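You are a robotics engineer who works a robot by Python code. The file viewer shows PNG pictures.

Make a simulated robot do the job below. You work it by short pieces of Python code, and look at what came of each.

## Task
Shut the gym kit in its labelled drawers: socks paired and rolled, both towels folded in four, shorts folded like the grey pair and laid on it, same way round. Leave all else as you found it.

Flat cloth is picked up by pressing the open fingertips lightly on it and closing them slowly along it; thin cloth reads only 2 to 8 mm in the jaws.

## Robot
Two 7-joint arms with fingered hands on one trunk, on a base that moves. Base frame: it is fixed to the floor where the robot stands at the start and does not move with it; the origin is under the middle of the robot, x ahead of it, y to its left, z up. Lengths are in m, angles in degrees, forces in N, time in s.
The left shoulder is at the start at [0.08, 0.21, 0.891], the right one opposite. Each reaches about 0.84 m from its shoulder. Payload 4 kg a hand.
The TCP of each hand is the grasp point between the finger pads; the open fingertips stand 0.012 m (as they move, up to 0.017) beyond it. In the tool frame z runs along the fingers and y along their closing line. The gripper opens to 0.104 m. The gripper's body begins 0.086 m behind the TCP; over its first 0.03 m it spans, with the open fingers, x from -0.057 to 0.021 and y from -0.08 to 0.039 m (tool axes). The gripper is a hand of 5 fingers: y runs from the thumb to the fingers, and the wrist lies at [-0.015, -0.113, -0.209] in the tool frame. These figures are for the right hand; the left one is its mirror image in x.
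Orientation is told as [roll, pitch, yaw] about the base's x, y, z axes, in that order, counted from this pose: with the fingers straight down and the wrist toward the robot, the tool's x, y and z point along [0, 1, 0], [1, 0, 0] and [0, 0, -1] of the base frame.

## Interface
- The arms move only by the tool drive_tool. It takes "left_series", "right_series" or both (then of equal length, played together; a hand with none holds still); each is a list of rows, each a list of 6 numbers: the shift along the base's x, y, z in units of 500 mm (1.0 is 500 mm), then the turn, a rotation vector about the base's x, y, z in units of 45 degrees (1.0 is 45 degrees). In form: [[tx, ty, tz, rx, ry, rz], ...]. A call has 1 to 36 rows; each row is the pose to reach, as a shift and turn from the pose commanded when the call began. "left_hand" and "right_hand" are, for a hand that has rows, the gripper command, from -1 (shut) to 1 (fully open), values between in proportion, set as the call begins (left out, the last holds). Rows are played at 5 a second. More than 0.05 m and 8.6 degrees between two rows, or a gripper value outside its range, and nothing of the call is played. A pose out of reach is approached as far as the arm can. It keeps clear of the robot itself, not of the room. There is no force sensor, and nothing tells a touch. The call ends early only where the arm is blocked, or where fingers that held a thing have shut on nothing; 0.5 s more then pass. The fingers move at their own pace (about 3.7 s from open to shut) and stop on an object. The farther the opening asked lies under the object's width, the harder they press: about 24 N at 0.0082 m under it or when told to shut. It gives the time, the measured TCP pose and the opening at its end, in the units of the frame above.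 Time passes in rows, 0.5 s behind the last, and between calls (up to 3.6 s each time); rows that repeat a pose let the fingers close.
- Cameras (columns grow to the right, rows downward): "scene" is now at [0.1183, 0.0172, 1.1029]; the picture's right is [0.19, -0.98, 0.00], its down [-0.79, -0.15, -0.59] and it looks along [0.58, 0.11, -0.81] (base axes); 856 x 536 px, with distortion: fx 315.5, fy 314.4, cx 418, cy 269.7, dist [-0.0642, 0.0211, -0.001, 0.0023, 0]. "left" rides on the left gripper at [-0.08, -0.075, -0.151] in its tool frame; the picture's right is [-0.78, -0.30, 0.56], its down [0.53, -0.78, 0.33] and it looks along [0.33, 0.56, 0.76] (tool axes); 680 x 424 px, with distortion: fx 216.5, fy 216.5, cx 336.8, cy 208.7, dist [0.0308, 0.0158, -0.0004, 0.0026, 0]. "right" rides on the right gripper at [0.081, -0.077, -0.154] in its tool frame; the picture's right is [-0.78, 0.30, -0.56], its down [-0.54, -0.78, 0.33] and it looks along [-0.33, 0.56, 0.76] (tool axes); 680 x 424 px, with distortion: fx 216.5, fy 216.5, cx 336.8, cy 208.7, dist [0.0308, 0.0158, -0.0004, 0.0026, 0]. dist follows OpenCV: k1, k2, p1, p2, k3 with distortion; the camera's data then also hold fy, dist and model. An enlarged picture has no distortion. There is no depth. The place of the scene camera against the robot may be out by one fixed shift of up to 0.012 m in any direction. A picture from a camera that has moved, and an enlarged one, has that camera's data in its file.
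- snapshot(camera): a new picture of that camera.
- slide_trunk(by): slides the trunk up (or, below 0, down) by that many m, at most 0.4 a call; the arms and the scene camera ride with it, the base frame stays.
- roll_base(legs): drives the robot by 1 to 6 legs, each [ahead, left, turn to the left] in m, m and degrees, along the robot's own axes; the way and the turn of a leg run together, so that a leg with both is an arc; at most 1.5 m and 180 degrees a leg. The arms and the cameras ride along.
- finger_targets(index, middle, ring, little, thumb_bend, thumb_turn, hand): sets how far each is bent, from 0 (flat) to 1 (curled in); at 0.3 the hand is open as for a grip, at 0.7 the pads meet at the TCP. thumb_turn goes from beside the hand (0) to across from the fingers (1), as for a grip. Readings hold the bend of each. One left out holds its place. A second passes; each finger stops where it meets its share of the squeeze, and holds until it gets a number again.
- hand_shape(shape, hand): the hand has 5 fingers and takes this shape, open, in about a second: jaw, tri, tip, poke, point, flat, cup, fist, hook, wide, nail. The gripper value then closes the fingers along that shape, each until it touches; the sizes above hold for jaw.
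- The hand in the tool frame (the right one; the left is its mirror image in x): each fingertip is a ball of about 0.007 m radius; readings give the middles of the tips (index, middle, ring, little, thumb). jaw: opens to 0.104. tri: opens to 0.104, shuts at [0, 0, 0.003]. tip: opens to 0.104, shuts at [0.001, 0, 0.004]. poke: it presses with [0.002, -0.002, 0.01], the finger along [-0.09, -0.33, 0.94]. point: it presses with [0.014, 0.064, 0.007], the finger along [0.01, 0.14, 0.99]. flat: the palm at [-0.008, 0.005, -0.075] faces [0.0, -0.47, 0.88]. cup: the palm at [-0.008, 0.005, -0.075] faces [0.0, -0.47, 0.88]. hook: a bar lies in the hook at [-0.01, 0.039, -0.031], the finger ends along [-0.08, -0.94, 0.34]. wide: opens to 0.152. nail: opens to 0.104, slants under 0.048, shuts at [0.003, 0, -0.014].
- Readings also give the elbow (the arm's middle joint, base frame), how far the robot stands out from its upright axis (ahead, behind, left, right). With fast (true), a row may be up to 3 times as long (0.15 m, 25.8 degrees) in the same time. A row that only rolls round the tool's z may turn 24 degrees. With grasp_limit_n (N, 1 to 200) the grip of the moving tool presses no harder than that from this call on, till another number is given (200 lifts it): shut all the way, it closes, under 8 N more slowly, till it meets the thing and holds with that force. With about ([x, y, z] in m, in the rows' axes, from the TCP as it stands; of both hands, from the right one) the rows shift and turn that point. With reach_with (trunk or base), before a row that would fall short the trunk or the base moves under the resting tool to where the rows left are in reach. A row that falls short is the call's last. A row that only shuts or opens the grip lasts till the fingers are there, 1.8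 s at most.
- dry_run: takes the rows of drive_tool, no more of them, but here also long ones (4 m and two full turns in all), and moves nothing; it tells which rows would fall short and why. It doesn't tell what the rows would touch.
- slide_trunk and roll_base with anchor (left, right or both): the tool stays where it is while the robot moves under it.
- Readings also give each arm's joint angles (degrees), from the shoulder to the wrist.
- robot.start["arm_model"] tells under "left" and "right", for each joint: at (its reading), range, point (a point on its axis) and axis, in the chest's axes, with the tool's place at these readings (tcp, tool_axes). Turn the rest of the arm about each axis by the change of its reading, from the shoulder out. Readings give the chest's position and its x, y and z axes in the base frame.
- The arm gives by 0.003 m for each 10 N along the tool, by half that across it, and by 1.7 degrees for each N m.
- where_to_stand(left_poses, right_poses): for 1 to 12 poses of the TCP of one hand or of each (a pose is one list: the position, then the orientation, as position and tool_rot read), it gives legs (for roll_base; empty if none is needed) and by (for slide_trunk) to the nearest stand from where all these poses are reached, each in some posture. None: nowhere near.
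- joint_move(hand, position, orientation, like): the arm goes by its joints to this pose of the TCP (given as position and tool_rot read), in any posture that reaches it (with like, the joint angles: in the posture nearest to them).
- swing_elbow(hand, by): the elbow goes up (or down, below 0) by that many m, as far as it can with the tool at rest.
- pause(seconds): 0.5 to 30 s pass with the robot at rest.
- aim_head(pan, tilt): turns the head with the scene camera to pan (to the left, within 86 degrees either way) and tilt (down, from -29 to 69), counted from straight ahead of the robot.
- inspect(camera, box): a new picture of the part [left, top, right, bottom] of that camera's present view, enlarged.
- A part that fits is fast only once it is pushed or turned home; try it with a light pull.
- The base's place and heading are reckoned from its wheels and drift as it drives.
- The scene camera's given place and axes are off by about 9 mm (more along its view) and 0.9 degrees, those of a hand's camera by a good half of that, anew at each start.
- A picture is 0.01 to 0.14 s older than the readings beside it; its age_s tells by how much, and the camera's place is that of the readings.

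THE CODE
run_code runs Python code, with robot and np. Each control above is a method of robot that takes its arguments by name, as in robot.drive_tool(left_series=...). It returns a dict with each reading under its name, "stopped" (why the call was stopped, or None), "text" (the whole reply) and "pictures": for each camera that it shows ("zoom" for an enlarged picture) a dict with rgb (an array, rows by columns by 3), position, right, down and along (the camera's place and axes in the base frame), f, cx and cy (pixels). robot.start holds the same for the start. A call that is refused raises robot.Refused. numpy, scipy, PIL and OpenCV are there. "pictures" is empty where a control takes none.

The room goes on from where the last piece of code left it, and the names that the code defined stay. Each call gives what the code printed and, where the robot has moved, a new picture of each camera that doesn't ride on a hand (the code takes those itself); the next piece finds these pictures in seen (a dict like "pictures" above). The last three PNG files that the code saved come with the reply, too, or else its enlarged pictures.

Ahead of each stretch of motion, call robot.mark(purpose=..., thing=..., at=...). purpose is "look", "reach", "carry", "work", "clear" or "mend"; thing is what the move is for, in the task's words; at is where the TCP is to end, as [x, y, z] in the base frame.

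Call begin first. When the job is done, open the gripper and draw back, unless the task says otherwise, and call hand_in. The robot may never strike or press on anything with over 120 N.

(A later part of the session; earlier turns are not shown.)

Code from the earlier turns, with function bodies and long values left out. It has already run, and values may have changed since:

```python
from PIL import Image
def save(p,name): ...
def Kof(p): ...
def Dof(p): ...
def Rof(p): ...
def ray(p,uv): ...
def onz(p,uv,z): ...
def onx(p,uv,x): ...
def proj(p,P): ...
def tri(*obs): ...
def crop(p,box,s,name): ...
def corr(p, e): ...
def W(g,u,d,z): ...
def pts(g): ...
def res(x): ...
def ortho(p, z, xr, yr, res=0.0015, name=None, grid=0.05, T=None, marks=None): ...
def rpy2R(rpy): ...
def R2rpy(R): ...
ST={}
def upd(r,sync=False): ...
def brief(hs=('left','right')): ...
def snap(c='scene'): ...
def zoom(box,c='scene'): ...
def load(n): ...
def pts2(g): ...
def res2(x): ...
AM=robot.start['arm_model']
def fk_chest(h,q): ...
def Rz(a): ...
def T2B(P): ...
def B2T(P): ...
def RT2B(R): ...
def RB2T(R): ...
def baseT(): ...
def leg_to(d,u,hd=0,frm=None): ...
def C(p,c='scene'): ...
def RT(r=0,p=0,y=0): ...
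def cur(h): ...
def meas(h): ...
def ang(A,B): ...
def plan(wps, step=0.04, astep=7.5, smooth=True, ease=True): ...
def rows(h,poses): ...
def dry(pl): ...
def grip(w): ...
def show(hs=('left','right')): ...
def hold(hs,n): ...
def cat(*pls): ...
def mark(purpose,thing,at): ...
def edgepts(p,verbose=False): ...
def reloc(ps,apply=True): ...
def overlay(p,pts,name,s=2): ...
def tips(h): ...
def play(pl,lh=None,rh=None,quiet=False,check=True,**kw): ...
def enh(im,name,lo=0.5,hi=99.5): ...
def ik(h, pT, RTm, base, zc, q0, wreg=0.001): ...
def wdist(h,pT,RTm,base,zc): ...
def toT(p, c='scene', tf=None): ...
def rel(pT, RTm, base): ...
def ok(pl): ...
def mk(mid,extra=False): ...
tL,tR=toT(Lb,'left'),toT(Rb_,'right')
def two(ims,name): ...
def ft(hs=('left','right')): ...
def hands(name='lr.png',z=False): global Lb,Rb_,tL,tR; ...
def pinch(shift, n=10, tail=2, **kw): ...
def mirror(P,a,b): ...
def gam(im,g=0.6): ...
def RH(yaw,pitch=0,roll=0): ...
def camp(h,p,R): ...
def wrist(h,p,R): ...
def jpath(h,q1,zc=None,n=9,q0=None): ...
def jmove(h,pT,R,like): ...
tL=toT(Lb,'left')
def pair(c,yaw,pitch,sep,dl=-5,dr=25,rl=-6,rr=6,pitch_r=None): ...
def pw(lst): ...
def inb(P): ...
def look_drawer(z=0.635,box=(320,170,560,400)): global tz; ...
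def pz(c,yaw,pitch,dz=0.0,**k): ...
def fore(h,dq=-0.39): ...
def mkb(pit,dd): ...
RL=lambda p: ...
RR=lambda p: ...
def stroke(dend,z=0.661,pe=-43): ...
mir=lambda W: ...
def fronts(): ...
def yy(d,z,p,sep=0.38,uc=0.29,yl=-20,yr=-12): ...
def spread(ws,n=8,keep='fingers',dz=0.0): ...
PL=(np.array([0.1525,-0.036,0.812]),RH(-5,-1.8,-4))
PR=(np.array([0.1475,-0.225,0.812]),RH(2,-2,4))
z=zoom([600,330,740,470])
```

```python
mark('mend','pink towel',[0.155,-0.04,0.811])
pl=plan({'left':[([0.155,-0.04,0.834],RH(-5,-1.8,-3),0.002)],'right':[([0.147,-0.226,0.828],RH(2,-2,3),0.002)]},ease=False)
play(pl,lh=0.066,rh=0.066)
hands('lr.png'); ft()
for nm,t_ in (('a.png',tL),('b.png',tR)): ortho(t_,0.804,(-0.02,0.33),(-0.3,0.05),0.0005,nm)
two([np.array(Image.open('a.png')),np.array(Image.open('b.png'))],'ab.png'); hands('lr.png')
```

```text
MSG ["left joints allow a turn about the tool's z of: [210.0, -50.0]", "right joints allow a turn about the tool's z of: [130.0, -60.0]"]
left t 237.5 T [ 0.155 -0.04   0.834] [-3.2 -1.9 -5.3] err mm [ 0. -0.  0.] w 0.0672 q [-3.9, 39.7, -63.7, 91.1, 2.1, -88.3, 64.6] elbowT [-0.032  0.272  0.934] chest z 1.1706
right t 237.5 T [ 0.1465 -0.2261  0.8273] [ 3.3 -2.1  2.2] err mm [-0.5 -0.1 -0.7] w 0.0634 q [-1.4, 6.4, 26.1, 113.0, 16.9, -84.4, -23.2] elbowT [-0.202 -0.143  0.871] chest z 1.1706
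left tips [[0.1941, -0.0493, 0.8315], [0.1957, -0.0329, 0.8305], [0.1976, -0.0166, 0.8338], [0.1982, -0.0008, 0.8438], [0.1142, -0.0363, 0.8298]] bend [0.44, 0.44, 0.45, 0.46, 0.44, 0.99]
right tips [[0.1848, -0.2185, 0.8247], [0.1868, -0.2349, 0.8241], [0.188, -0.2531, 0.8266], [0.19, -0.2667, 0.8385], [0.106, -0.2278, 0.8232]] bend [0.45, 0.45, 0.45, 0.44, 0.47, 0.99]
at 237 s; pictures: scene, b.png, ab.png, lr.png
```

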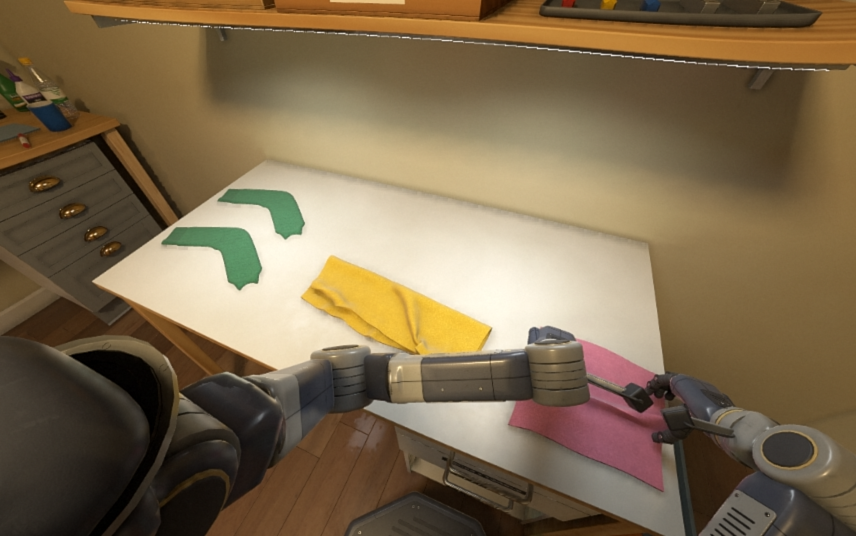

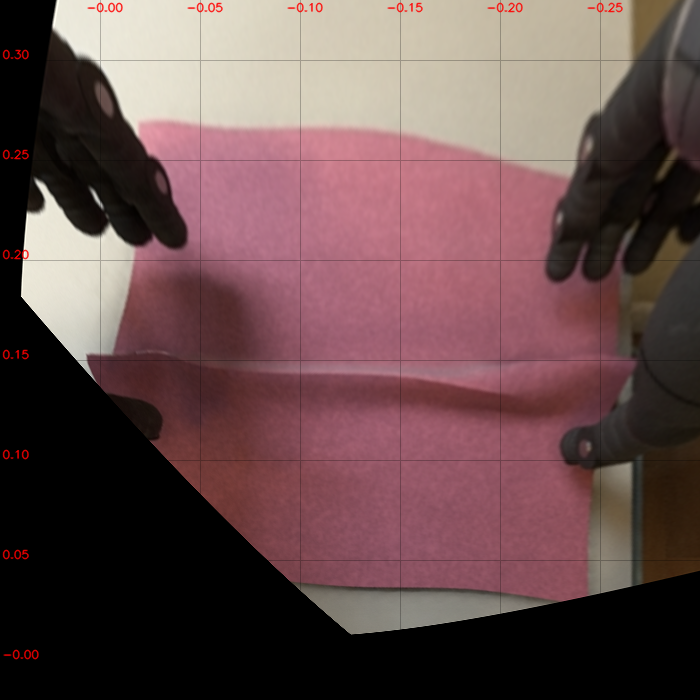

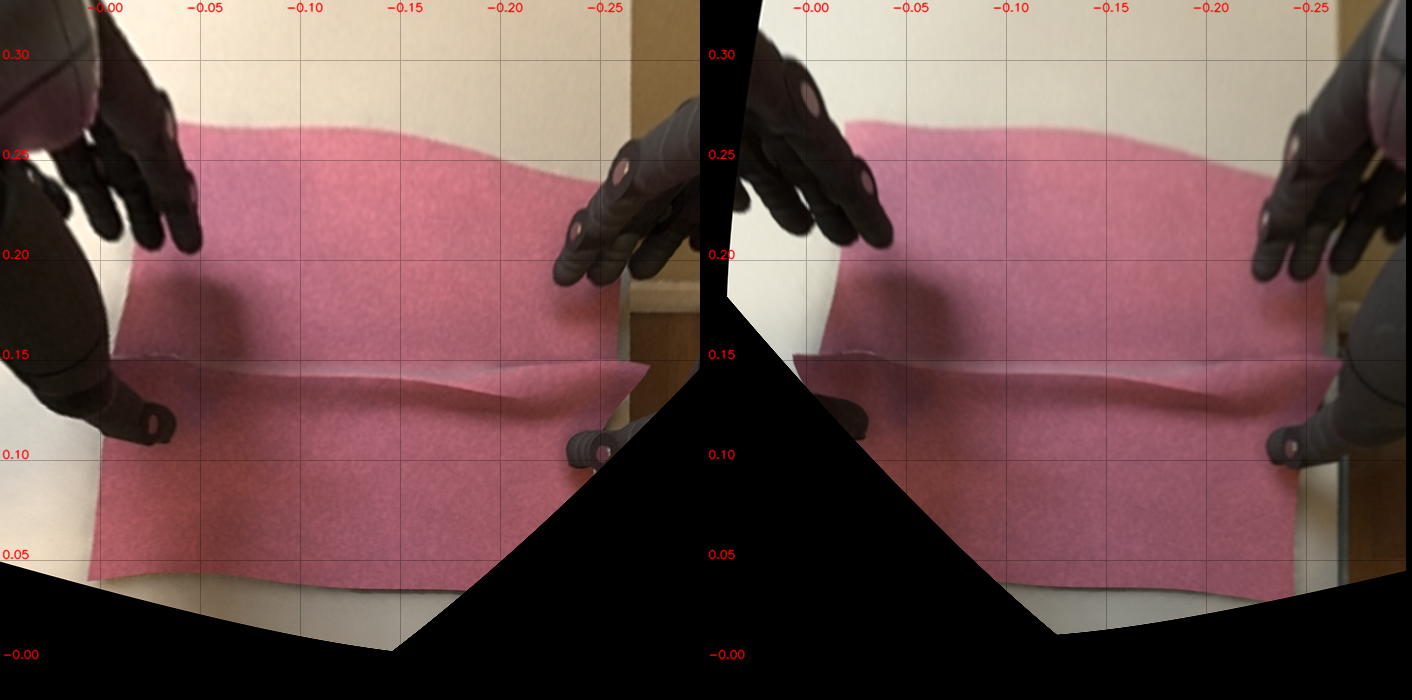

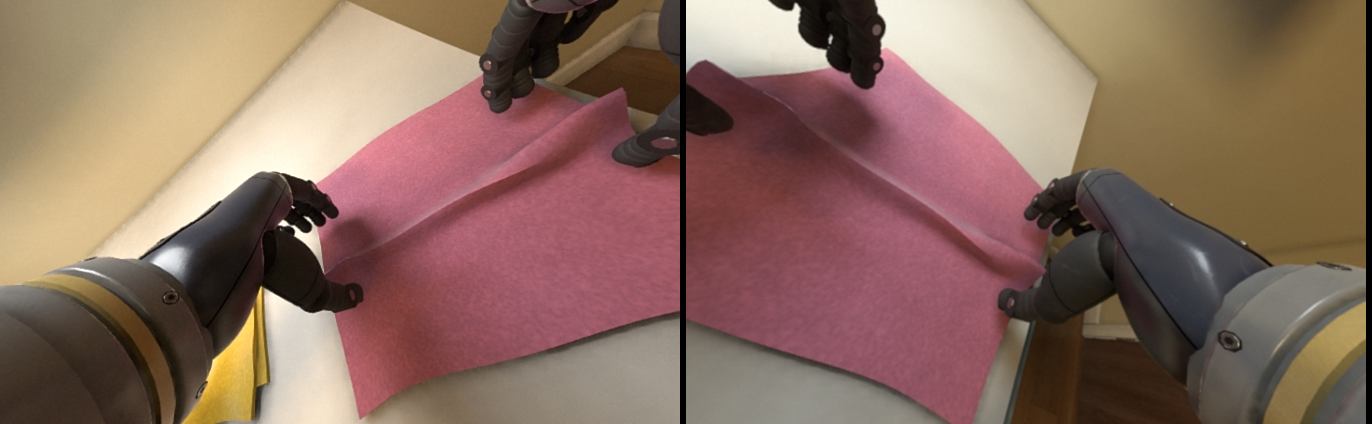

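```python
PL=(np.array([0.154,-0.042,0.810]),RH(-6,-1.5,-3)); PR=(np.array([0.138,-0.226,0.810]),RH(0,-1.5,3.5))
print(np.linalg.norm(camp('left',*PL)-camp('right',*PR)))
play(plan({'left':[(PL[0]+[0,0,0.012],PL[1],0.008),(PL[0],PL[1],0.006)],'right':[(PR[0]+[0,0,0.012],PR[1],0.008),(PR[0],PR[1],0.006)]}),quiet=True)
ft()
pinch({'left':[0,0,0],'right':[0,0,0]},n=12,tail=1)
hands('lr.png',True); ft()
```

```text
0.0500663218548068
MSG ["left joints allow a turn about the tool's z of: [190.0, -130.0]", "right joints allow a turn about the tool's z of: [130.0, -200.0]"]
left tips [[0.1936, -0.0515, 0.8117], [0.1953, -0.0352, 0.8107], [0.1973, -0.0189, 0.814], [0.1981, -0.0031, 0.8241], [0.1137, -0.0379, 0.8105]] bend [0.44, 0.44, 0.45, 0.46, 0.44, 0.99]
right tips [[0.1782, -0.2196, 0.812], [0.1776, -0.2364, 0.8107], [0.1781, -0.2547, 0.8133], [0.1797, -0.2684, 0.8251], [0.0972, -0.2261, 0.8107]] bend [0.45, 0.45, 0.45, 0.44, 0.47, 1.0]
MSG ["left joints allow a turn about the tool's z of: [190.0, -130.0]", "right joints allow a turn about the tool's z of: [130.0, -200.0]"]
left t 244.6 T [ 0.1537 -0.0427  0.8152] [-3.2 -1.8 -5.9] err mm [-0.3 -0.7  5.2] w 0.0 q [-3.9, 38.0, -64.4, 88.7, 1.0, -85.0, 64.7] elbowT [-0.037  0.273  0.929] chest z 1.1707
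right t 244.6 T [ 0.1373 -0.2255  0.8145] [ 3.5 -1.6  0. ] err mm [-0.7  0.5  4.5] w 0.0 q [-2.0, 3.2, 25.8, 113.0, 16.3, -81.3, -20.6] elbowT [-0.219 -0.144  0.87 ] chest z 1.1707
left tips [[0.1481, -0.0481, 0.8148], [0.1513, -0.03, 0.8124], [0.1553, -0.0155, 0.8137], [0.199, -0.0035, 0.8262], [0.1322, -0.0403, 0.812]] bend [0.72, 0.73, 0.72, 0.45, 0.58, 1.0]
right tips [[0.1368, -0.2197, 0.8112], [0.1378, -0.2345, 0.8108], [0.1378, -0.2536, 0.8119], [0.1392, -0.268, 0.8249], [0.1208, -0.2252, 0.8113]] bend [0.71, 0.72, 0.72, 0.72, 0.63, 1.0]
at 245 s; pictures: scene, lr.png, lrz.png
```

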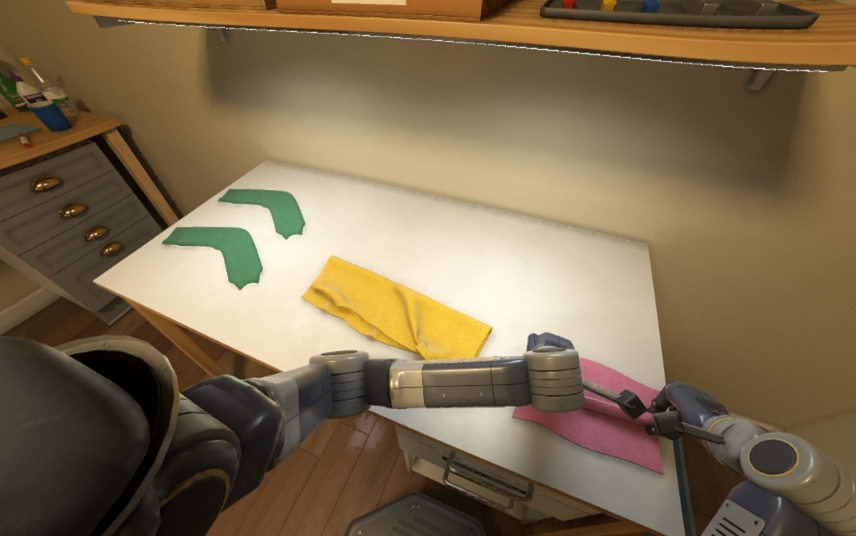

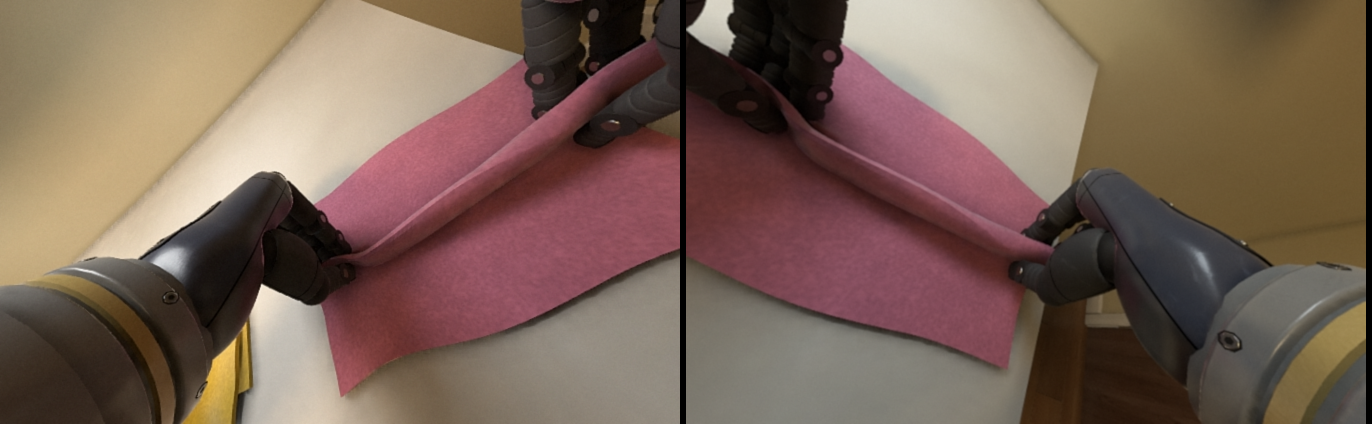

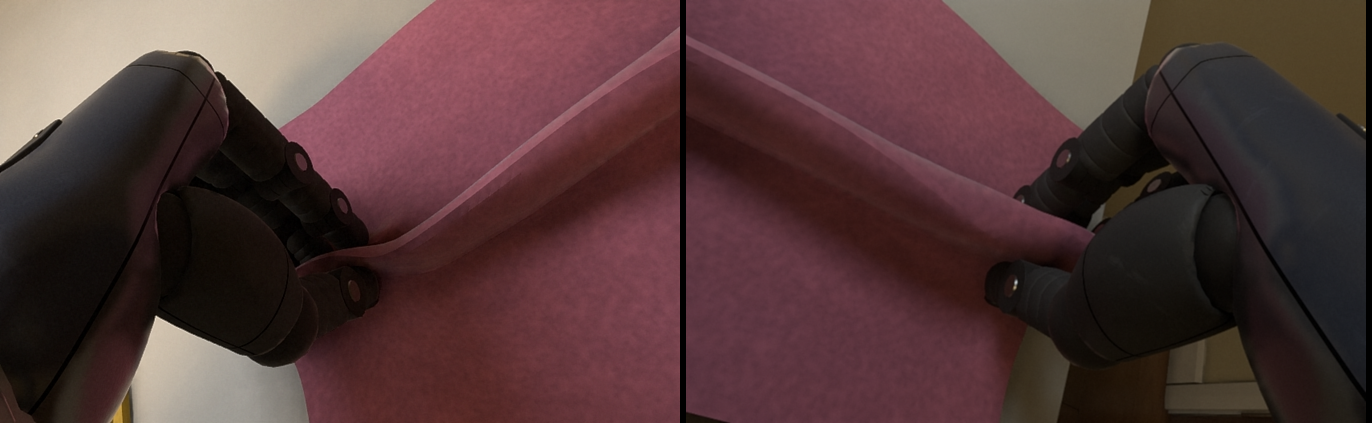

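```python
mark('work','pink towel',[0.16,0.0,0.925])
pl=plan({'left':[([0.154,-0.041,0.85],RH(-6,-4,-3),0.015),([0.165,-0.015,0.925],RH(-6,-14,-3),0.025)],
         'right':[([0.139,-0.227,0.85],RH(0,-4,3.5),0.015),([0.158,-0.202,0.925],RH(0,-14,3.5),0.025)]})
print(ok(pl)); play(pl)
hands('lr.png'); ft()
z=zoom([480,280,740,460]); Image.fromarray(z['rgb']).save('z.png')
```

```text
7 rows: every row is in reach
MSG ["left joints allow a turn about the tool's z of: [240.0, -160.0]", "right joints allow a turn about the tool's z of: [120.0, -220.0]"]
left t 246.4 T [ 0.1659 -0.0152  0.9254] [ -3.1 -13.9  -6. ] err mm [ 0.9 -0.2  0.4] w 0.0 q [-0.1, 43.4, -64.1, 104.7, -3.5, -95.2, 61.3] elbowT [-0.017  0.284  0.946] chest z 1.1699
right t 246.4 T [ 0.1579 -0.202   0.9252] [  3.7 -13.8  -0.2] err mm [-0.1  0.   0.2] w 0.0 q [-2.7, 11.0, 24.2, 125.9, 16.1, -88.8, -15.4] elbowT [-0.178 -0.143  0.872] chest z 1.1699
left tips [[0.1628, -0.0212, 0.9229], [0.1642, -0.003, 0.9209], [0.1679, 0.012, 0.9238], [0.2081, 0.0242, 0.9448], [0.1462, -0.0144, 0.9175]] bend [0.72, 0.73, 0.72, 0.45, 0.58, 1.0]
right tips [[0.1597, -0.196, 0.922], [0.1607, -0.2108, 0.9222], [0.1588, -0.2301, 0.9227], [0.1575, -0.2445, 0.9356], [0.1429, -0.2018, 0.9185]] bend [0.71, 0.71, 0.72, 0.72, 0.64, 1.0]
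at 247 s; pictures: scene, lr.png, z.png
```

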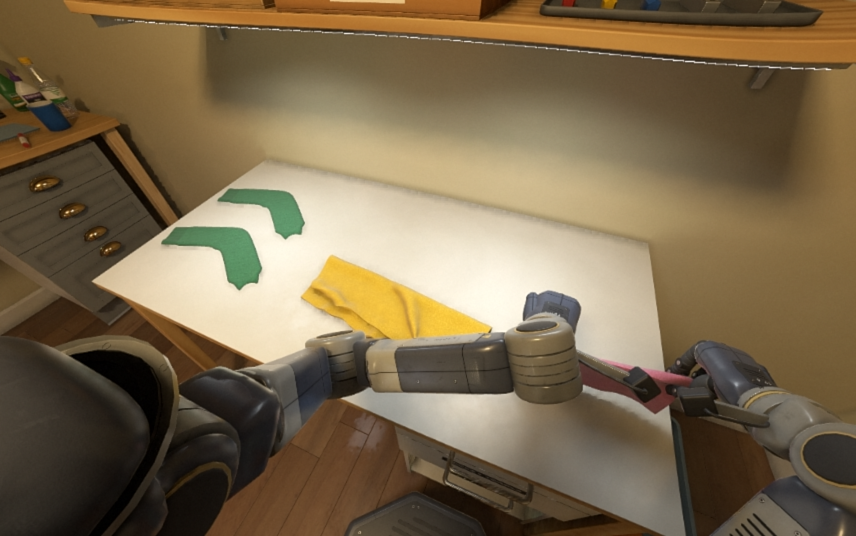

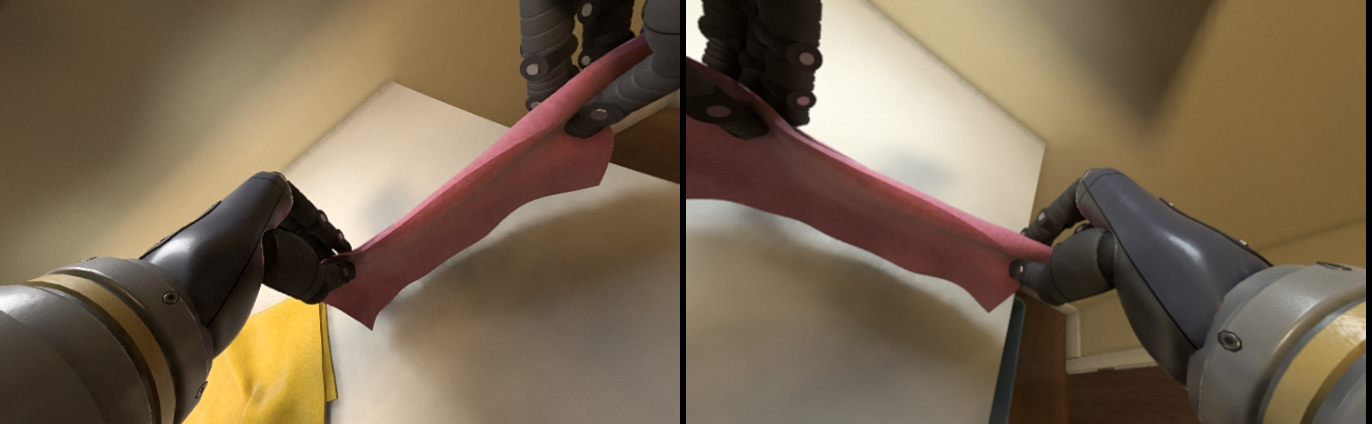

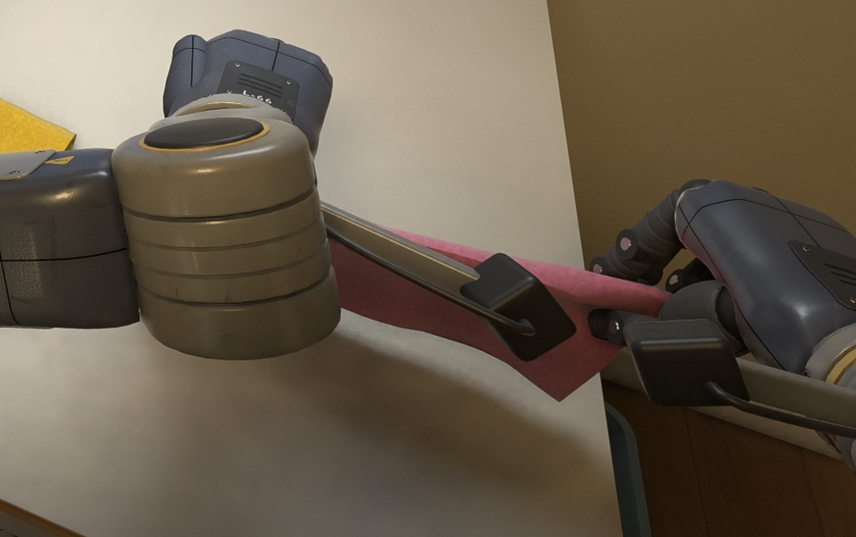

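```python
print(tri((tL,(599,185)),(tR,(305,312))))
def W(d,z,pit,u,st=0.02): return ([d+0.003,u,z],RH(-6,pit,-3),st),([d-0.003,u-0.188,z],RH(0,pit,3.5),st)
pl=plan(pw([W(0.182,0.905,-20,0.0),W(0.165,0.872,-25,0.004),W(0.135,0.845,-29,0.005),W(0.10,0.831,-32,0.005)]))
print(ok(pl)); play(pl)
hands('lr.png'); ft()
for nm,t_ in (('a.png',tL),('b.png',tR)): ortho(t_,0.806,(-0.02,0.33),(-0.27,0.1),0.0007,nm)
two([np.array(Image.open('a.png')),np.array(Image.open('b.png'))],'ab.png'); hands('lr.png')
```

```text
(array([ 0.1427, -0.2343,  0.8165]), [0.0026, 0.0026])
9 rows: every row is in reach
MSG ["left joints allow a turn about the tool's z of: [120.0, -40.0]", "right joints allow a turn about the tool's z of: [20.0, -30.0]"]
left t 253.3 T [0.1032 0.0051 0.8316] [ -3.2 -32.3  -6.1] err mm [0.2 0.1 0.6] w 0.0 q [35.7, 20.4, -113.7, 105.9, -48.1, -76.8, 80.1] elbowT [-0.136  0.347  0.892] chest z 1.1703
right t 253.3 T [ 0.0968 -0.1827  0.8311] [  3.7 -32.1  -0.2] err mm [-0.2  0.3  0.1] w 0.0 q [-12.6, -37.2, 20.8, 122.4, 34.7, -19.5, -20.7] elbowT [-0.41  -0.189  0.943] chest z 1.1703
left tips [[0.101, -0.001, 0.8284], [0.1036, 0.0166, 0.8265], [0.1058, 0.0322, 0.8298], [0.1375, 0.0453, 0.8619], [0.0873, 0.0053, 0.818]] bend [0.72, 0.72, 0.72, 0.45, 0.59, 1.0]
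right tips [[0.1003, -0.1766, 0.8292], [0.1017, -0.1953, 0.8276], [0.0985, -0.2108, 0.829], [0.0932, -0.2252, 0.8409], [0.0855, -0.1823, 0.8206]] bend [0.7, 0.71, 0.72, 0.72, 0.64, 1.0]
at 255 s; pictures: scene, b.png, ab.png, lr.png
```

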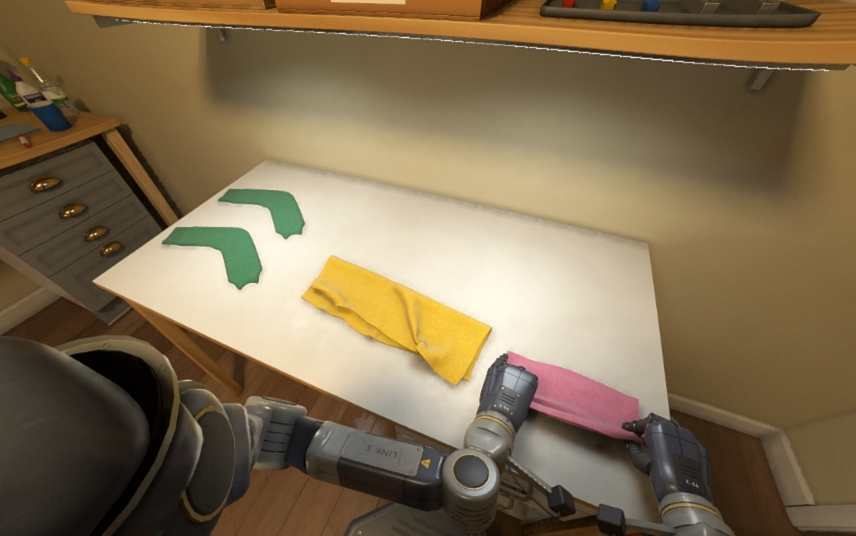

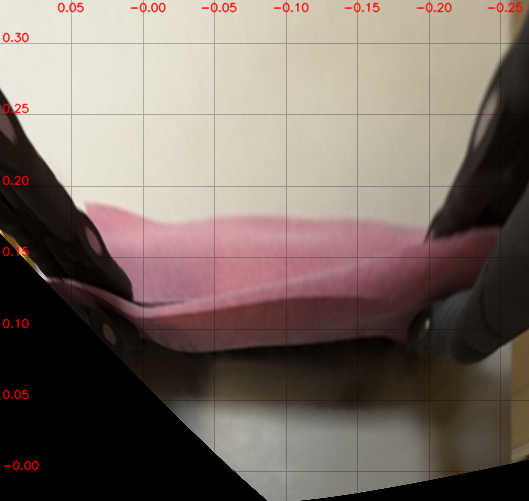

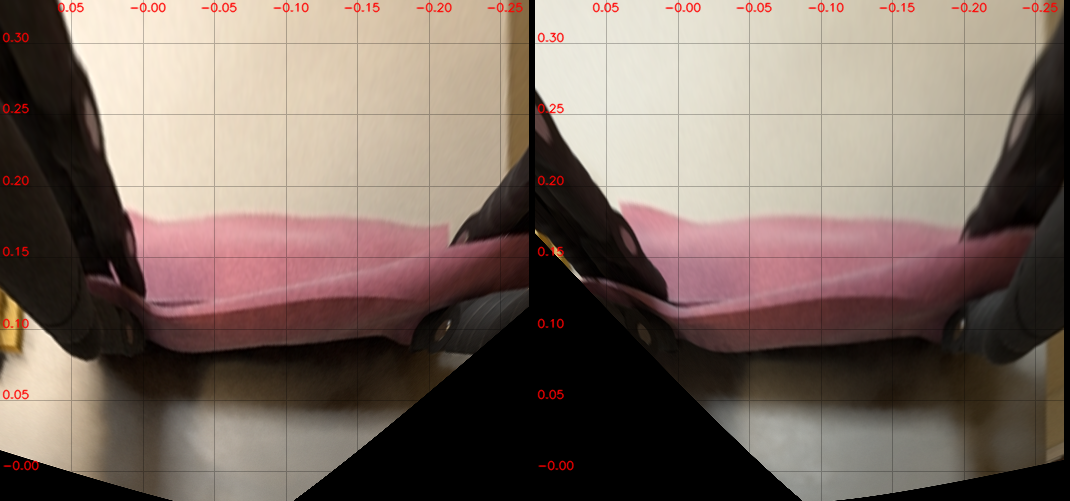

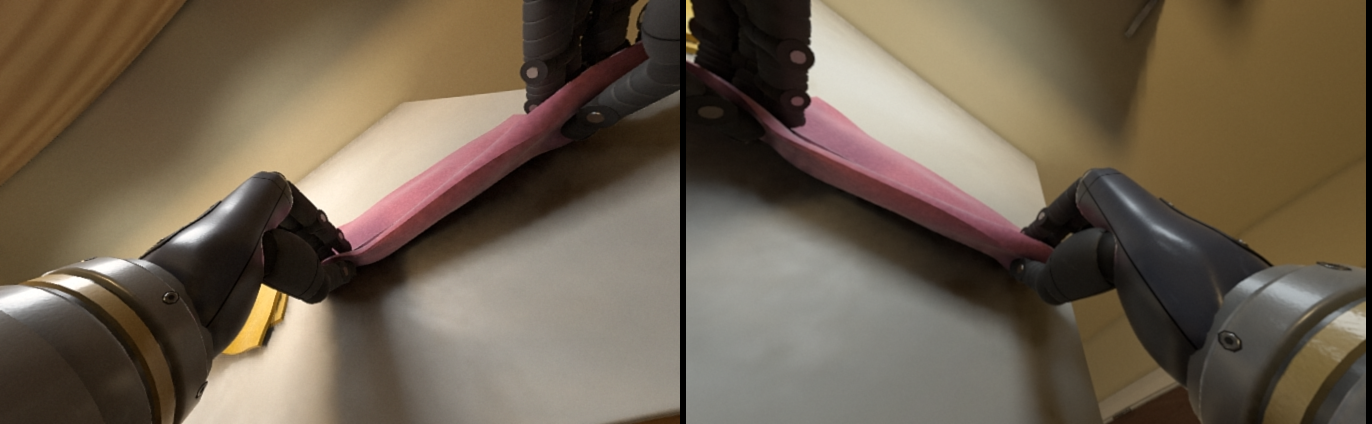

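```python
mark('clear','pink towel',[0.04,0.005,0.87])
a=plan(pw([W(0.085,0.833,-32,0.005,0.003)]),ease=False)
b=[W(0.085,0.833,-32,0.005,0.003),W(0.05,0.832,-25,0.005,0.012),W(0.025,0.85,-17,0.005,0.015),W(0.025,0.885,-12,0.005,0.02)]
pl=plan(pw(b)); print(ok(pl))
```

```text
13 rows: every row is in reach
at 255 s; pictures: scene
```

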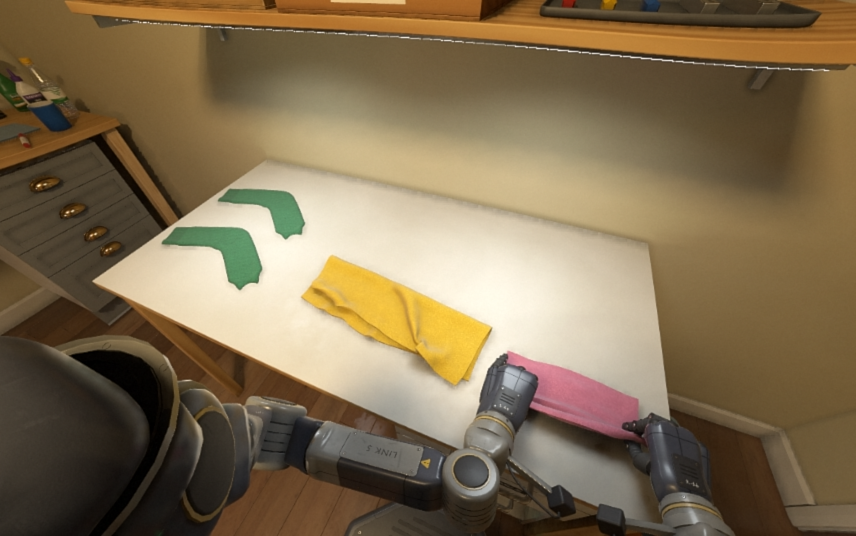

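```python
pl=plan(pw(b[:3])); play(pl,lh=0.035,rh=0.035)
hands('lr.png'); ft()
for nm,t_ in (('a.png',tL),('b.png',tR)): ortho(t_,0.806,(-0.02,0.28),(-0.27,0.1),0.0006,nm)
two([np.array(Image.open('a.png')),np.array(Image.open('b.png'))],'ab.png'); hands('lr.png')
```

```text
MSG ["left joints allow a turn about the tool's z of: [100.0, -30.0]", "right joints allow a turn about the tool's z of: [20.0, -150.0]"]
left t 258.4 T [0.0276 0.0052 0.85  ] [ -3.  -17.   -6.2] err mm [-0.4  0.2  0. ] w 0.0359 q [33.4, 8.4, -108.7, 117.3, -40.8, -89.5, 62.5] elbowT [-0.185  0.311  0.875] chest z 1.1703
right t 258.4 T [ 0.0212 -0.1831  0.8503] [  3.3 -17.    0.2] err mm [-0.8 -0.1  0.3] w 0.036 q [-7.0, -45.6, 23.2, 137.9, 30.8, -41.9, -14.0] elbowT [-0.444 -0.172  0.974] chest z 1.1703
left tips [[0.0513, -0.0035, 0.8538], [0.0537, 0.0135, 0.8531], [0.0546, 0.0293, 0.8557], [0.055, 0.0448, 0.8692], [0.0037, 0.0071, 0.8395]] bend [0.56, 0.57, 0.57, 0.57, 0.55, 1.0]
right tips [[0.045, -0.1771, 0.8533], [0.0463, -0.1937, 0.8532], [0.0453, -0.2112, 0.8568], [0.0448, -0.2268, 0.8671], [-0.0031, -0.1827, 0.8396]] bend [0.57, 0.57, 0.57, 0.57, 0.56, 1.0]
at 258 s; pictures: scene, b.png, ab.png, lr.png
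```

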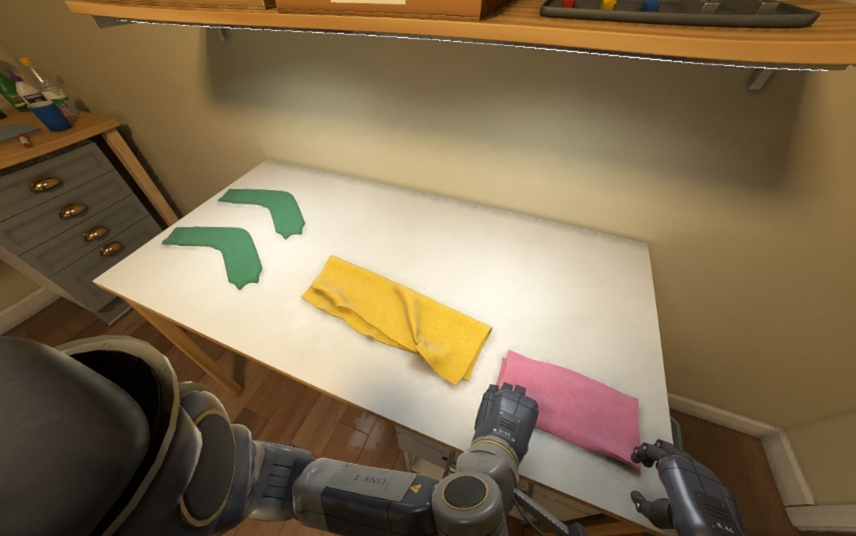

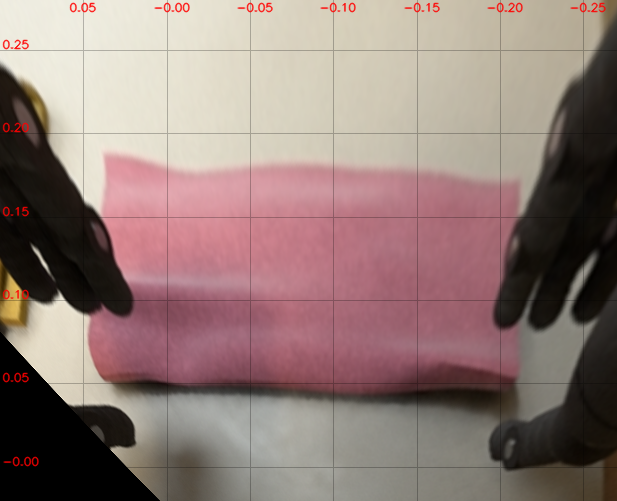

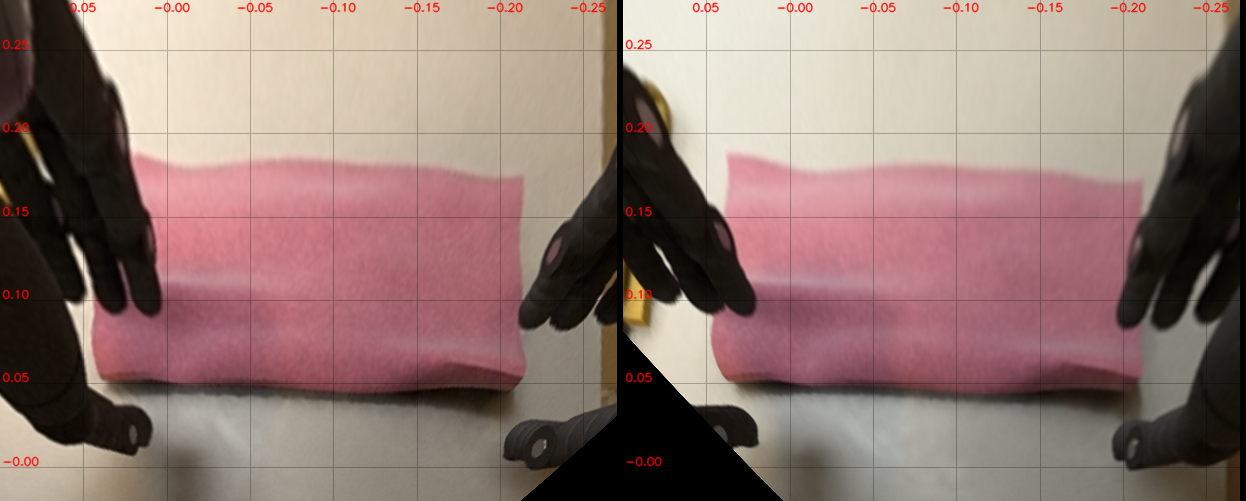

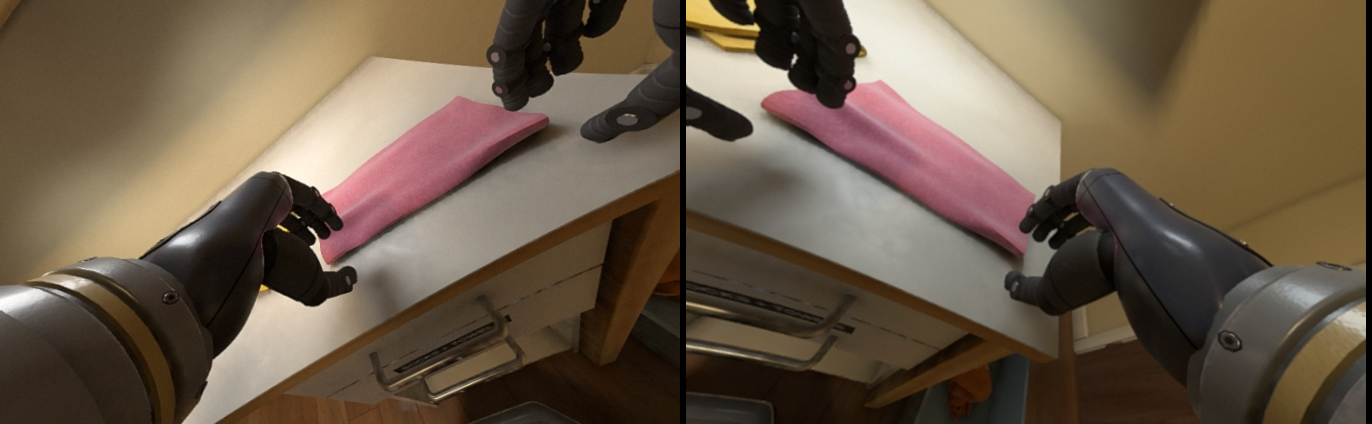

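```python
z=zoom([140,170,330,300]); Image.fromarray(z['rgb']).save('z.png')
ortho(toT(z),0.804,(0.02,0.56),(0.58,1.12),0.0006,'o.png')
z2=zoom([60,250,330,430]); Image.fromarray(z2['rgb']).save('z2.png'); tz2=toT(z2)
print(AM['left']['range'],AM['right']['range']); print(ST['stands out'],ST['trunk travel left (down, up)'])
```

```text
[[-107.0, 107.0], [-66.0, 124.0], [-147.0, 147.0], [2.0, 147.0], [-164.0, 164.0], [-115.0, 115.0], [-172.0, 172.0]] [[-107.0, 107.0], [-66.0, 124.0], [-147.0, 147.0], [2.0, 147.0], [-164.0, 164.0], [-115.0, 115.0], [-172.0, 172.0]]
[0.38, 0.27, 0.32, 0.31] [-0.545, 0.295]
at 258 s; pictures: z.png, o.png, z2.png
```

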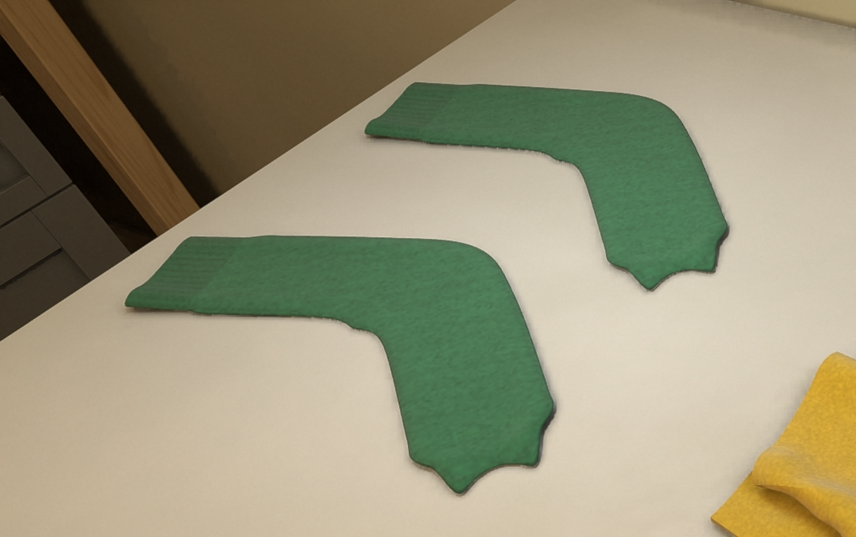

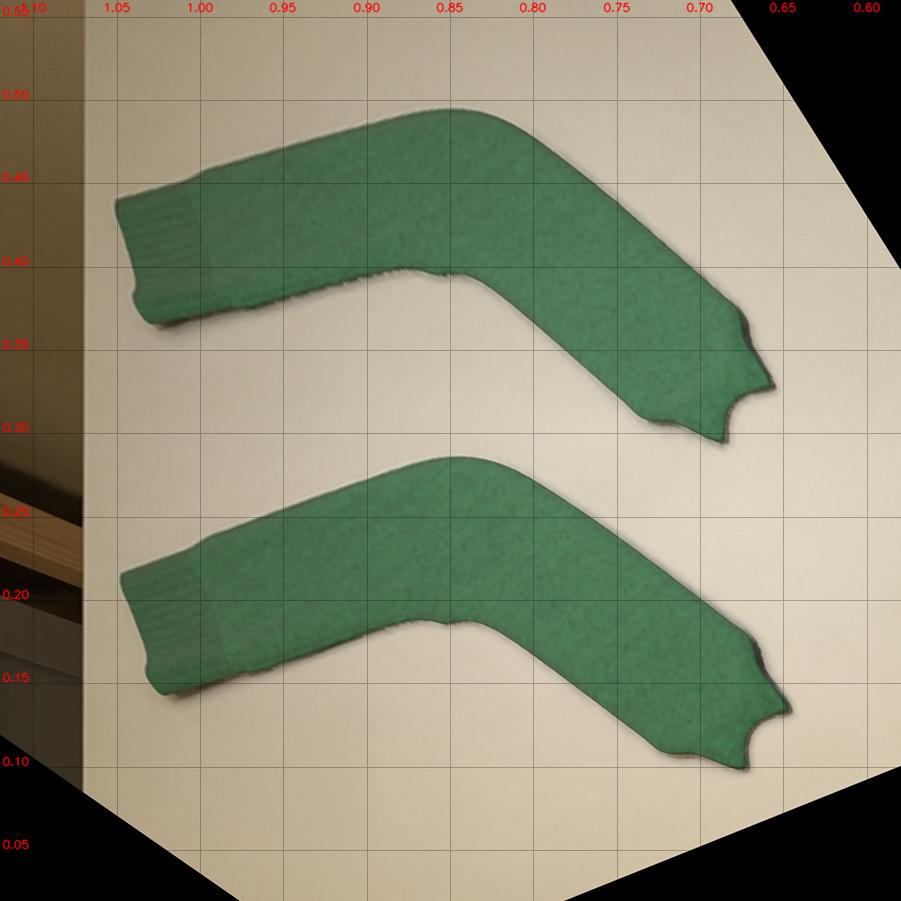

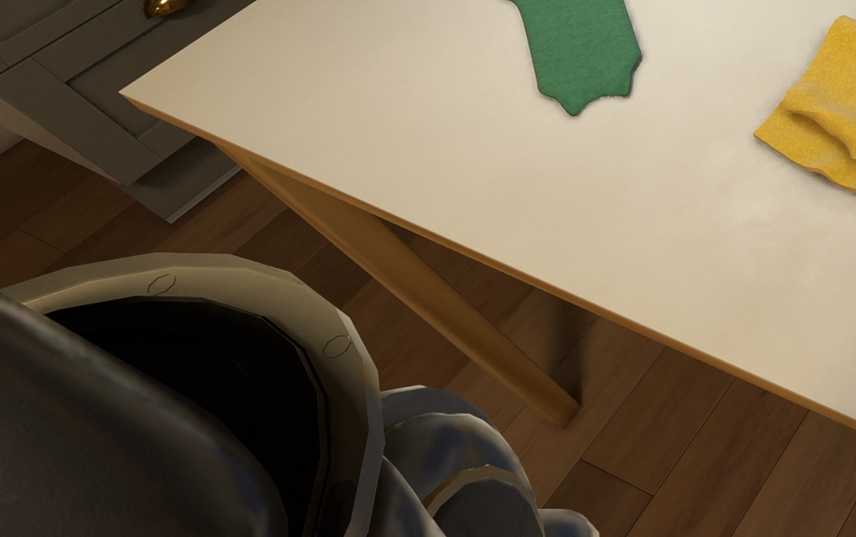

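```python
print('leg foot',onz(tz2,(565,426),0),onz(tz2,(581,407),0))
def marg(h,q):
    rg=np.array(AM[h]['range']); return float(np.min(np.minimum(q-rg[:,0],rg[:,1]-q)))
def test(base,zc,lst,h,q0,verbose=True):
    q=np.array(q0,float); worst=99
    for nm,p,R in lst:
        q,e,el=ik(h,p,R,base,zc,q,wreg=3e-3); worst=min(worst,marg(h,q) if e<0.002 else -e*1000)
        if verbose: print('  ',nm,q.astype(int).tolist(),e,'elb',el.tolist(),'wd',wdist(h,p,R,base,zc))
    return worst
Lp=[('cuffN',[0.185,1.018,0.82],RH(-72)),('cuffF',[0.408,1.02,0.812],RH(-76)),('cuffUp',[0.35,1.02,0.95],RH(-76)),('cuffN',[0.185,1.018,0.82],RH(-72)),
    ('toe0',[0.125,0.67,0.82],RH(-126,0)),('toe+',[0.125,0.67,0.82],RH(-126,35)),('toe-',[0.16,0.72,0.83],RH(-126,-40)),('heel+',[0.22,0.81,0.825],RH(-110,35)),('heel-',[0.235,0.9,0.85],RH(-90,-40)),('end+',[0.22,0.92,0.83],RH(-73,35)),('end-',[0.19,1.0,0.85],RH(-73,-40))]
Rp=[('toeN',[0.13,0.68,0.82],RH(54)),('toeF',[0.33,0.69,0.812],RH(50)),('toeUp',[0.25,0.69,0.95],RH(50)),('toeN',[0.13,0.68,0.82],RH(54)),
    ('toe-',[0.125,0.67,0.82],RH(54,-40)),('toe+',[0.16,0.72,0.83],RH(54,40)),('heel-',[0.22,0.81,0.825],RH(70,-40)),('heel+',[0.235,0.9,0.85],RH(90,40)),('end-',[0.22,0.92,0.83],RH(107,-40)),('end+',[0.19,1.0,0.85],RH(107,40))]
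for base,zc in [((-0.25,0.80,0),1.17),((-0.27,0.87,-10),1.17)]:
    print(base); print(test(base,zc,Lp,'left',[50,30,-40,100,30,-80,-30])); print(test(base,zc,Rp,'right',[-50,30,40,100,-30,-80,30]))
```

```text
leg foot [-0.0097  1.0366  0.    ] [0.0226 1.0353 0.    ]
(-0.25, 0.8, 0)
   cuffN [52, 27, -43, 93, 56, -100, -66] 0.0 elb [-0.106, 1.116, 0.897] wd 0.384
   cuffF [13, 74, -31, 4, 68, -78, -96] 0.0002 elb [0.102, 1.085, 1.071] wd 0.599
   cuffUp [27, 66, -31, 51, 67, -99, -67] 0.0 elb [0.063, 1.14, 1.035] wd 0.524
   cuffN [45, 25, -33, 93, 52, -103, -68] 0.0 elb [-0.101, 1.096, 0.891] wd 0.384
   toe0 [-12, 45, -42, 68, 64, -91, -71] 0.0 elb [0.028, 0.983, 0.947] wd 0.476
   toe+ [-25, 55, -55, 65, 45, -99, -52] 0.0 elb [0.052, 0.924, 0.989] wd 0.486
   toe- [-7, 43, -20, 40, 88, -104, -102] 0.0 elb [0.021, 0.994, 0.94] wd 0.55
   heel+ [-6, 49, -44, 69, 35, -105, -61] 0.0 elb [0.046, 1.0, 0.963] wd 0.471
   heel- [19, 31, -7, 62, 81, -103, -90] 0.0 elb [-0.042, 1.057, 0.903] wd 0.494
   end+ [6, 41, -33, 78, 25, -111, -43] 0.0 elb [0.012, 1.039, 0.934] wd 0.441
   end- [32, 19, 2, 78, 78, -108, -87] 0.0 elb [-0.105, 1.051, 0.88] wd 0.44
2.0
   toeN [-42, 3, 46, 116, 29, -96, -49] 0.0 elb [-0.178, 0.602, 0.87] wd 0.285
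   toeF [-21, 40, 35, 71, 10, -86, -60] 0.0 elb [-0.009, 0.664, 0.929] wd 0.465
   toeUp [-22, 42, 29, 99, 11, -114, -47] 0.0 elb [0.001, 0.67, 0.937] wd 0.361
   toeN [-25, 3, 28, 116, 29, -95, -48] 0.0 elb [-0.179, 0.596, 0.87] wd 0.285
   toe- [-5, -16, 27, 105, 84, -76, -87] 0.0 elb [-0.273, 0.59, 0.887] wd 0.335
   toe+ [-53, 41, 46, 84, -33, -114, -52] 0.0001 elb [-0.072, 0.746, 0.934] wd 0.419
   heel- [-59, 41, 98, 84, 33, -100, -102] 0.0 elb [-0.085, 0.77, 0.946] wd 0.419
   heel+ [-51, 67, 38, 35, -38, -97, -60] 0.0 elb [-0.013, 0.808, 1.038] wd 0.56
   end- [-37, 56, 77, 41, 13, -106, -113] 0.0 elb [0.012, 0.753, 0.997] wd 0.548
   end+ [-55, 76, 32, 13, -34, -89, -58] 0.0001 elb [-0.016, 0.831, 1.082] wd 0.592
1.0
(-0.27, 0.87, -10)
   cuffN [56, 21, -43, 100, 51, -99, -60] 0.0 elb [-0.1, 1.141, 0.886] wd 0.357
   cuffF [24, 64, -31, 26, 64, -79, -82] 0.0001 elb [0.094, 1.137, 1.022] wd 0.576
   cuffUp [33, 62, -31, 60, 65, -99, -59] 0.0 elb [0.076, 1.172, 1.015] wd 0.499
   cuffN [48, 19, -32, 100, 48, -102, -63] 0.0 elb [-0.098, 1.123, 0.882] wd 0.357
   toe0 [-12, 47, -38, 61, 62, -88, -69] 0.0 elb [0.043, 0.996, 0.956] wd 0.496
   toe+ [-26, 59, -51, 53, 44, -96, -51] 0.0 elb [0.056, 0.928, 1.005] wd 0.519
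   toe- [-5, 43, -15, 39, 86, -99, -100] 0.0 elb [0.031, 1.018, 0.939] wd 0.551
   heel+ [-6, 51, -40, 64, 33, -104, -57] 0.0 elb [0.061, 1.014, 0.969] wd 0.488
   heel- [21, 26, -4, 69, 79, -98, -87] 0.0 elb [-0.045, 1.085, 0.892] wd 0.472
   end+ [6, 41, -30, 77, 22, -111, -37] 0.0 elb [0.028, 1.061, 0.933] wd 0.444
   end- [34, 11, 4, 87, 78, -103, -84] 0.0 elb [-0.119, 1.078, 0.872] wd 0.406
4.0
   toeN [-32, 18, 42, 103, 24, -104, -65] 0.0 elb [-0.161, 0.691, 0.88] wd 0.343
   toeF [-18, 51, 32, 52, 10, -82, -67] 0.0 elb [-0.011, 0.689, 0.967] wd 0.523
   toeUp [-23, 51, 31, 83, 9, -111, -58] 0.0 elb [-0.014, 0.708, 0.969] wd 0.422
   toeN [-28, 17, 37, 103, 25, -103, -64] 0.0 elb [-0.163, 0.684, 0.879] wd 0.343
   toe- [-21, 3, 48, 91, 75, -92, -87] 0.0 elb [-0.229, 0.664, 0.87] wd 0.391
   toe+ [-38, 41, 24, 74, -19, -114, -52] 0.0001 elb [-0.071, 0.742, 0.932] wd 0.454
   heel- [-41, 33, 65, 70, 46, -97, -96] 0.0 elb [-0.103, 0.746, 0.915] wd 0.468
   heel+ [-45, 67, 13, 29, -15, -97, -61] 0.0 elb [-0.012, 0.808, 1.036] wd 0.571
   end- [-23, 59, 50, 16, 27, -100, -113] 0.0 elb [0.012, 0.723, 1.007] wd 0.589
   end+ [-56, 73, 12, 18, -14, -91, -65] 0.0 elb [-0.035, 0.852, 1.063] wd 0.587
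1.0
at 258 s; pictures: none, as the robot has not moved
```

```python
mark('reach','socks',[0.33,0.69,0.83])
leg=leg_to(-0.25,0.82,-4); print(leg)
r=upd(robot.roll_base(legs=[leg]),True); print(r['stopped'])
r=upd(robot.aim_head(pan=6,tilt=48),True)
S=snap(); reloc(S); print(baseT()); tS=toT(S)
ortho(tS,0.804,(-0.06,0.56),(0.45,1.15),0.0007,'o.png');
```

```text
[0.01951072896747006, 0.7627015067177432, -3.7172781909251467]
None
reloc shift mm [2.2 3.5] deg 0.49 {'F': (31, 0.0), 'R': (5, -1.4), 'L': (33, 0.1)} mad 0.13
[-0.2521  0.8184 -3.8769]
at 264 s; pictures: scene, o.png
```

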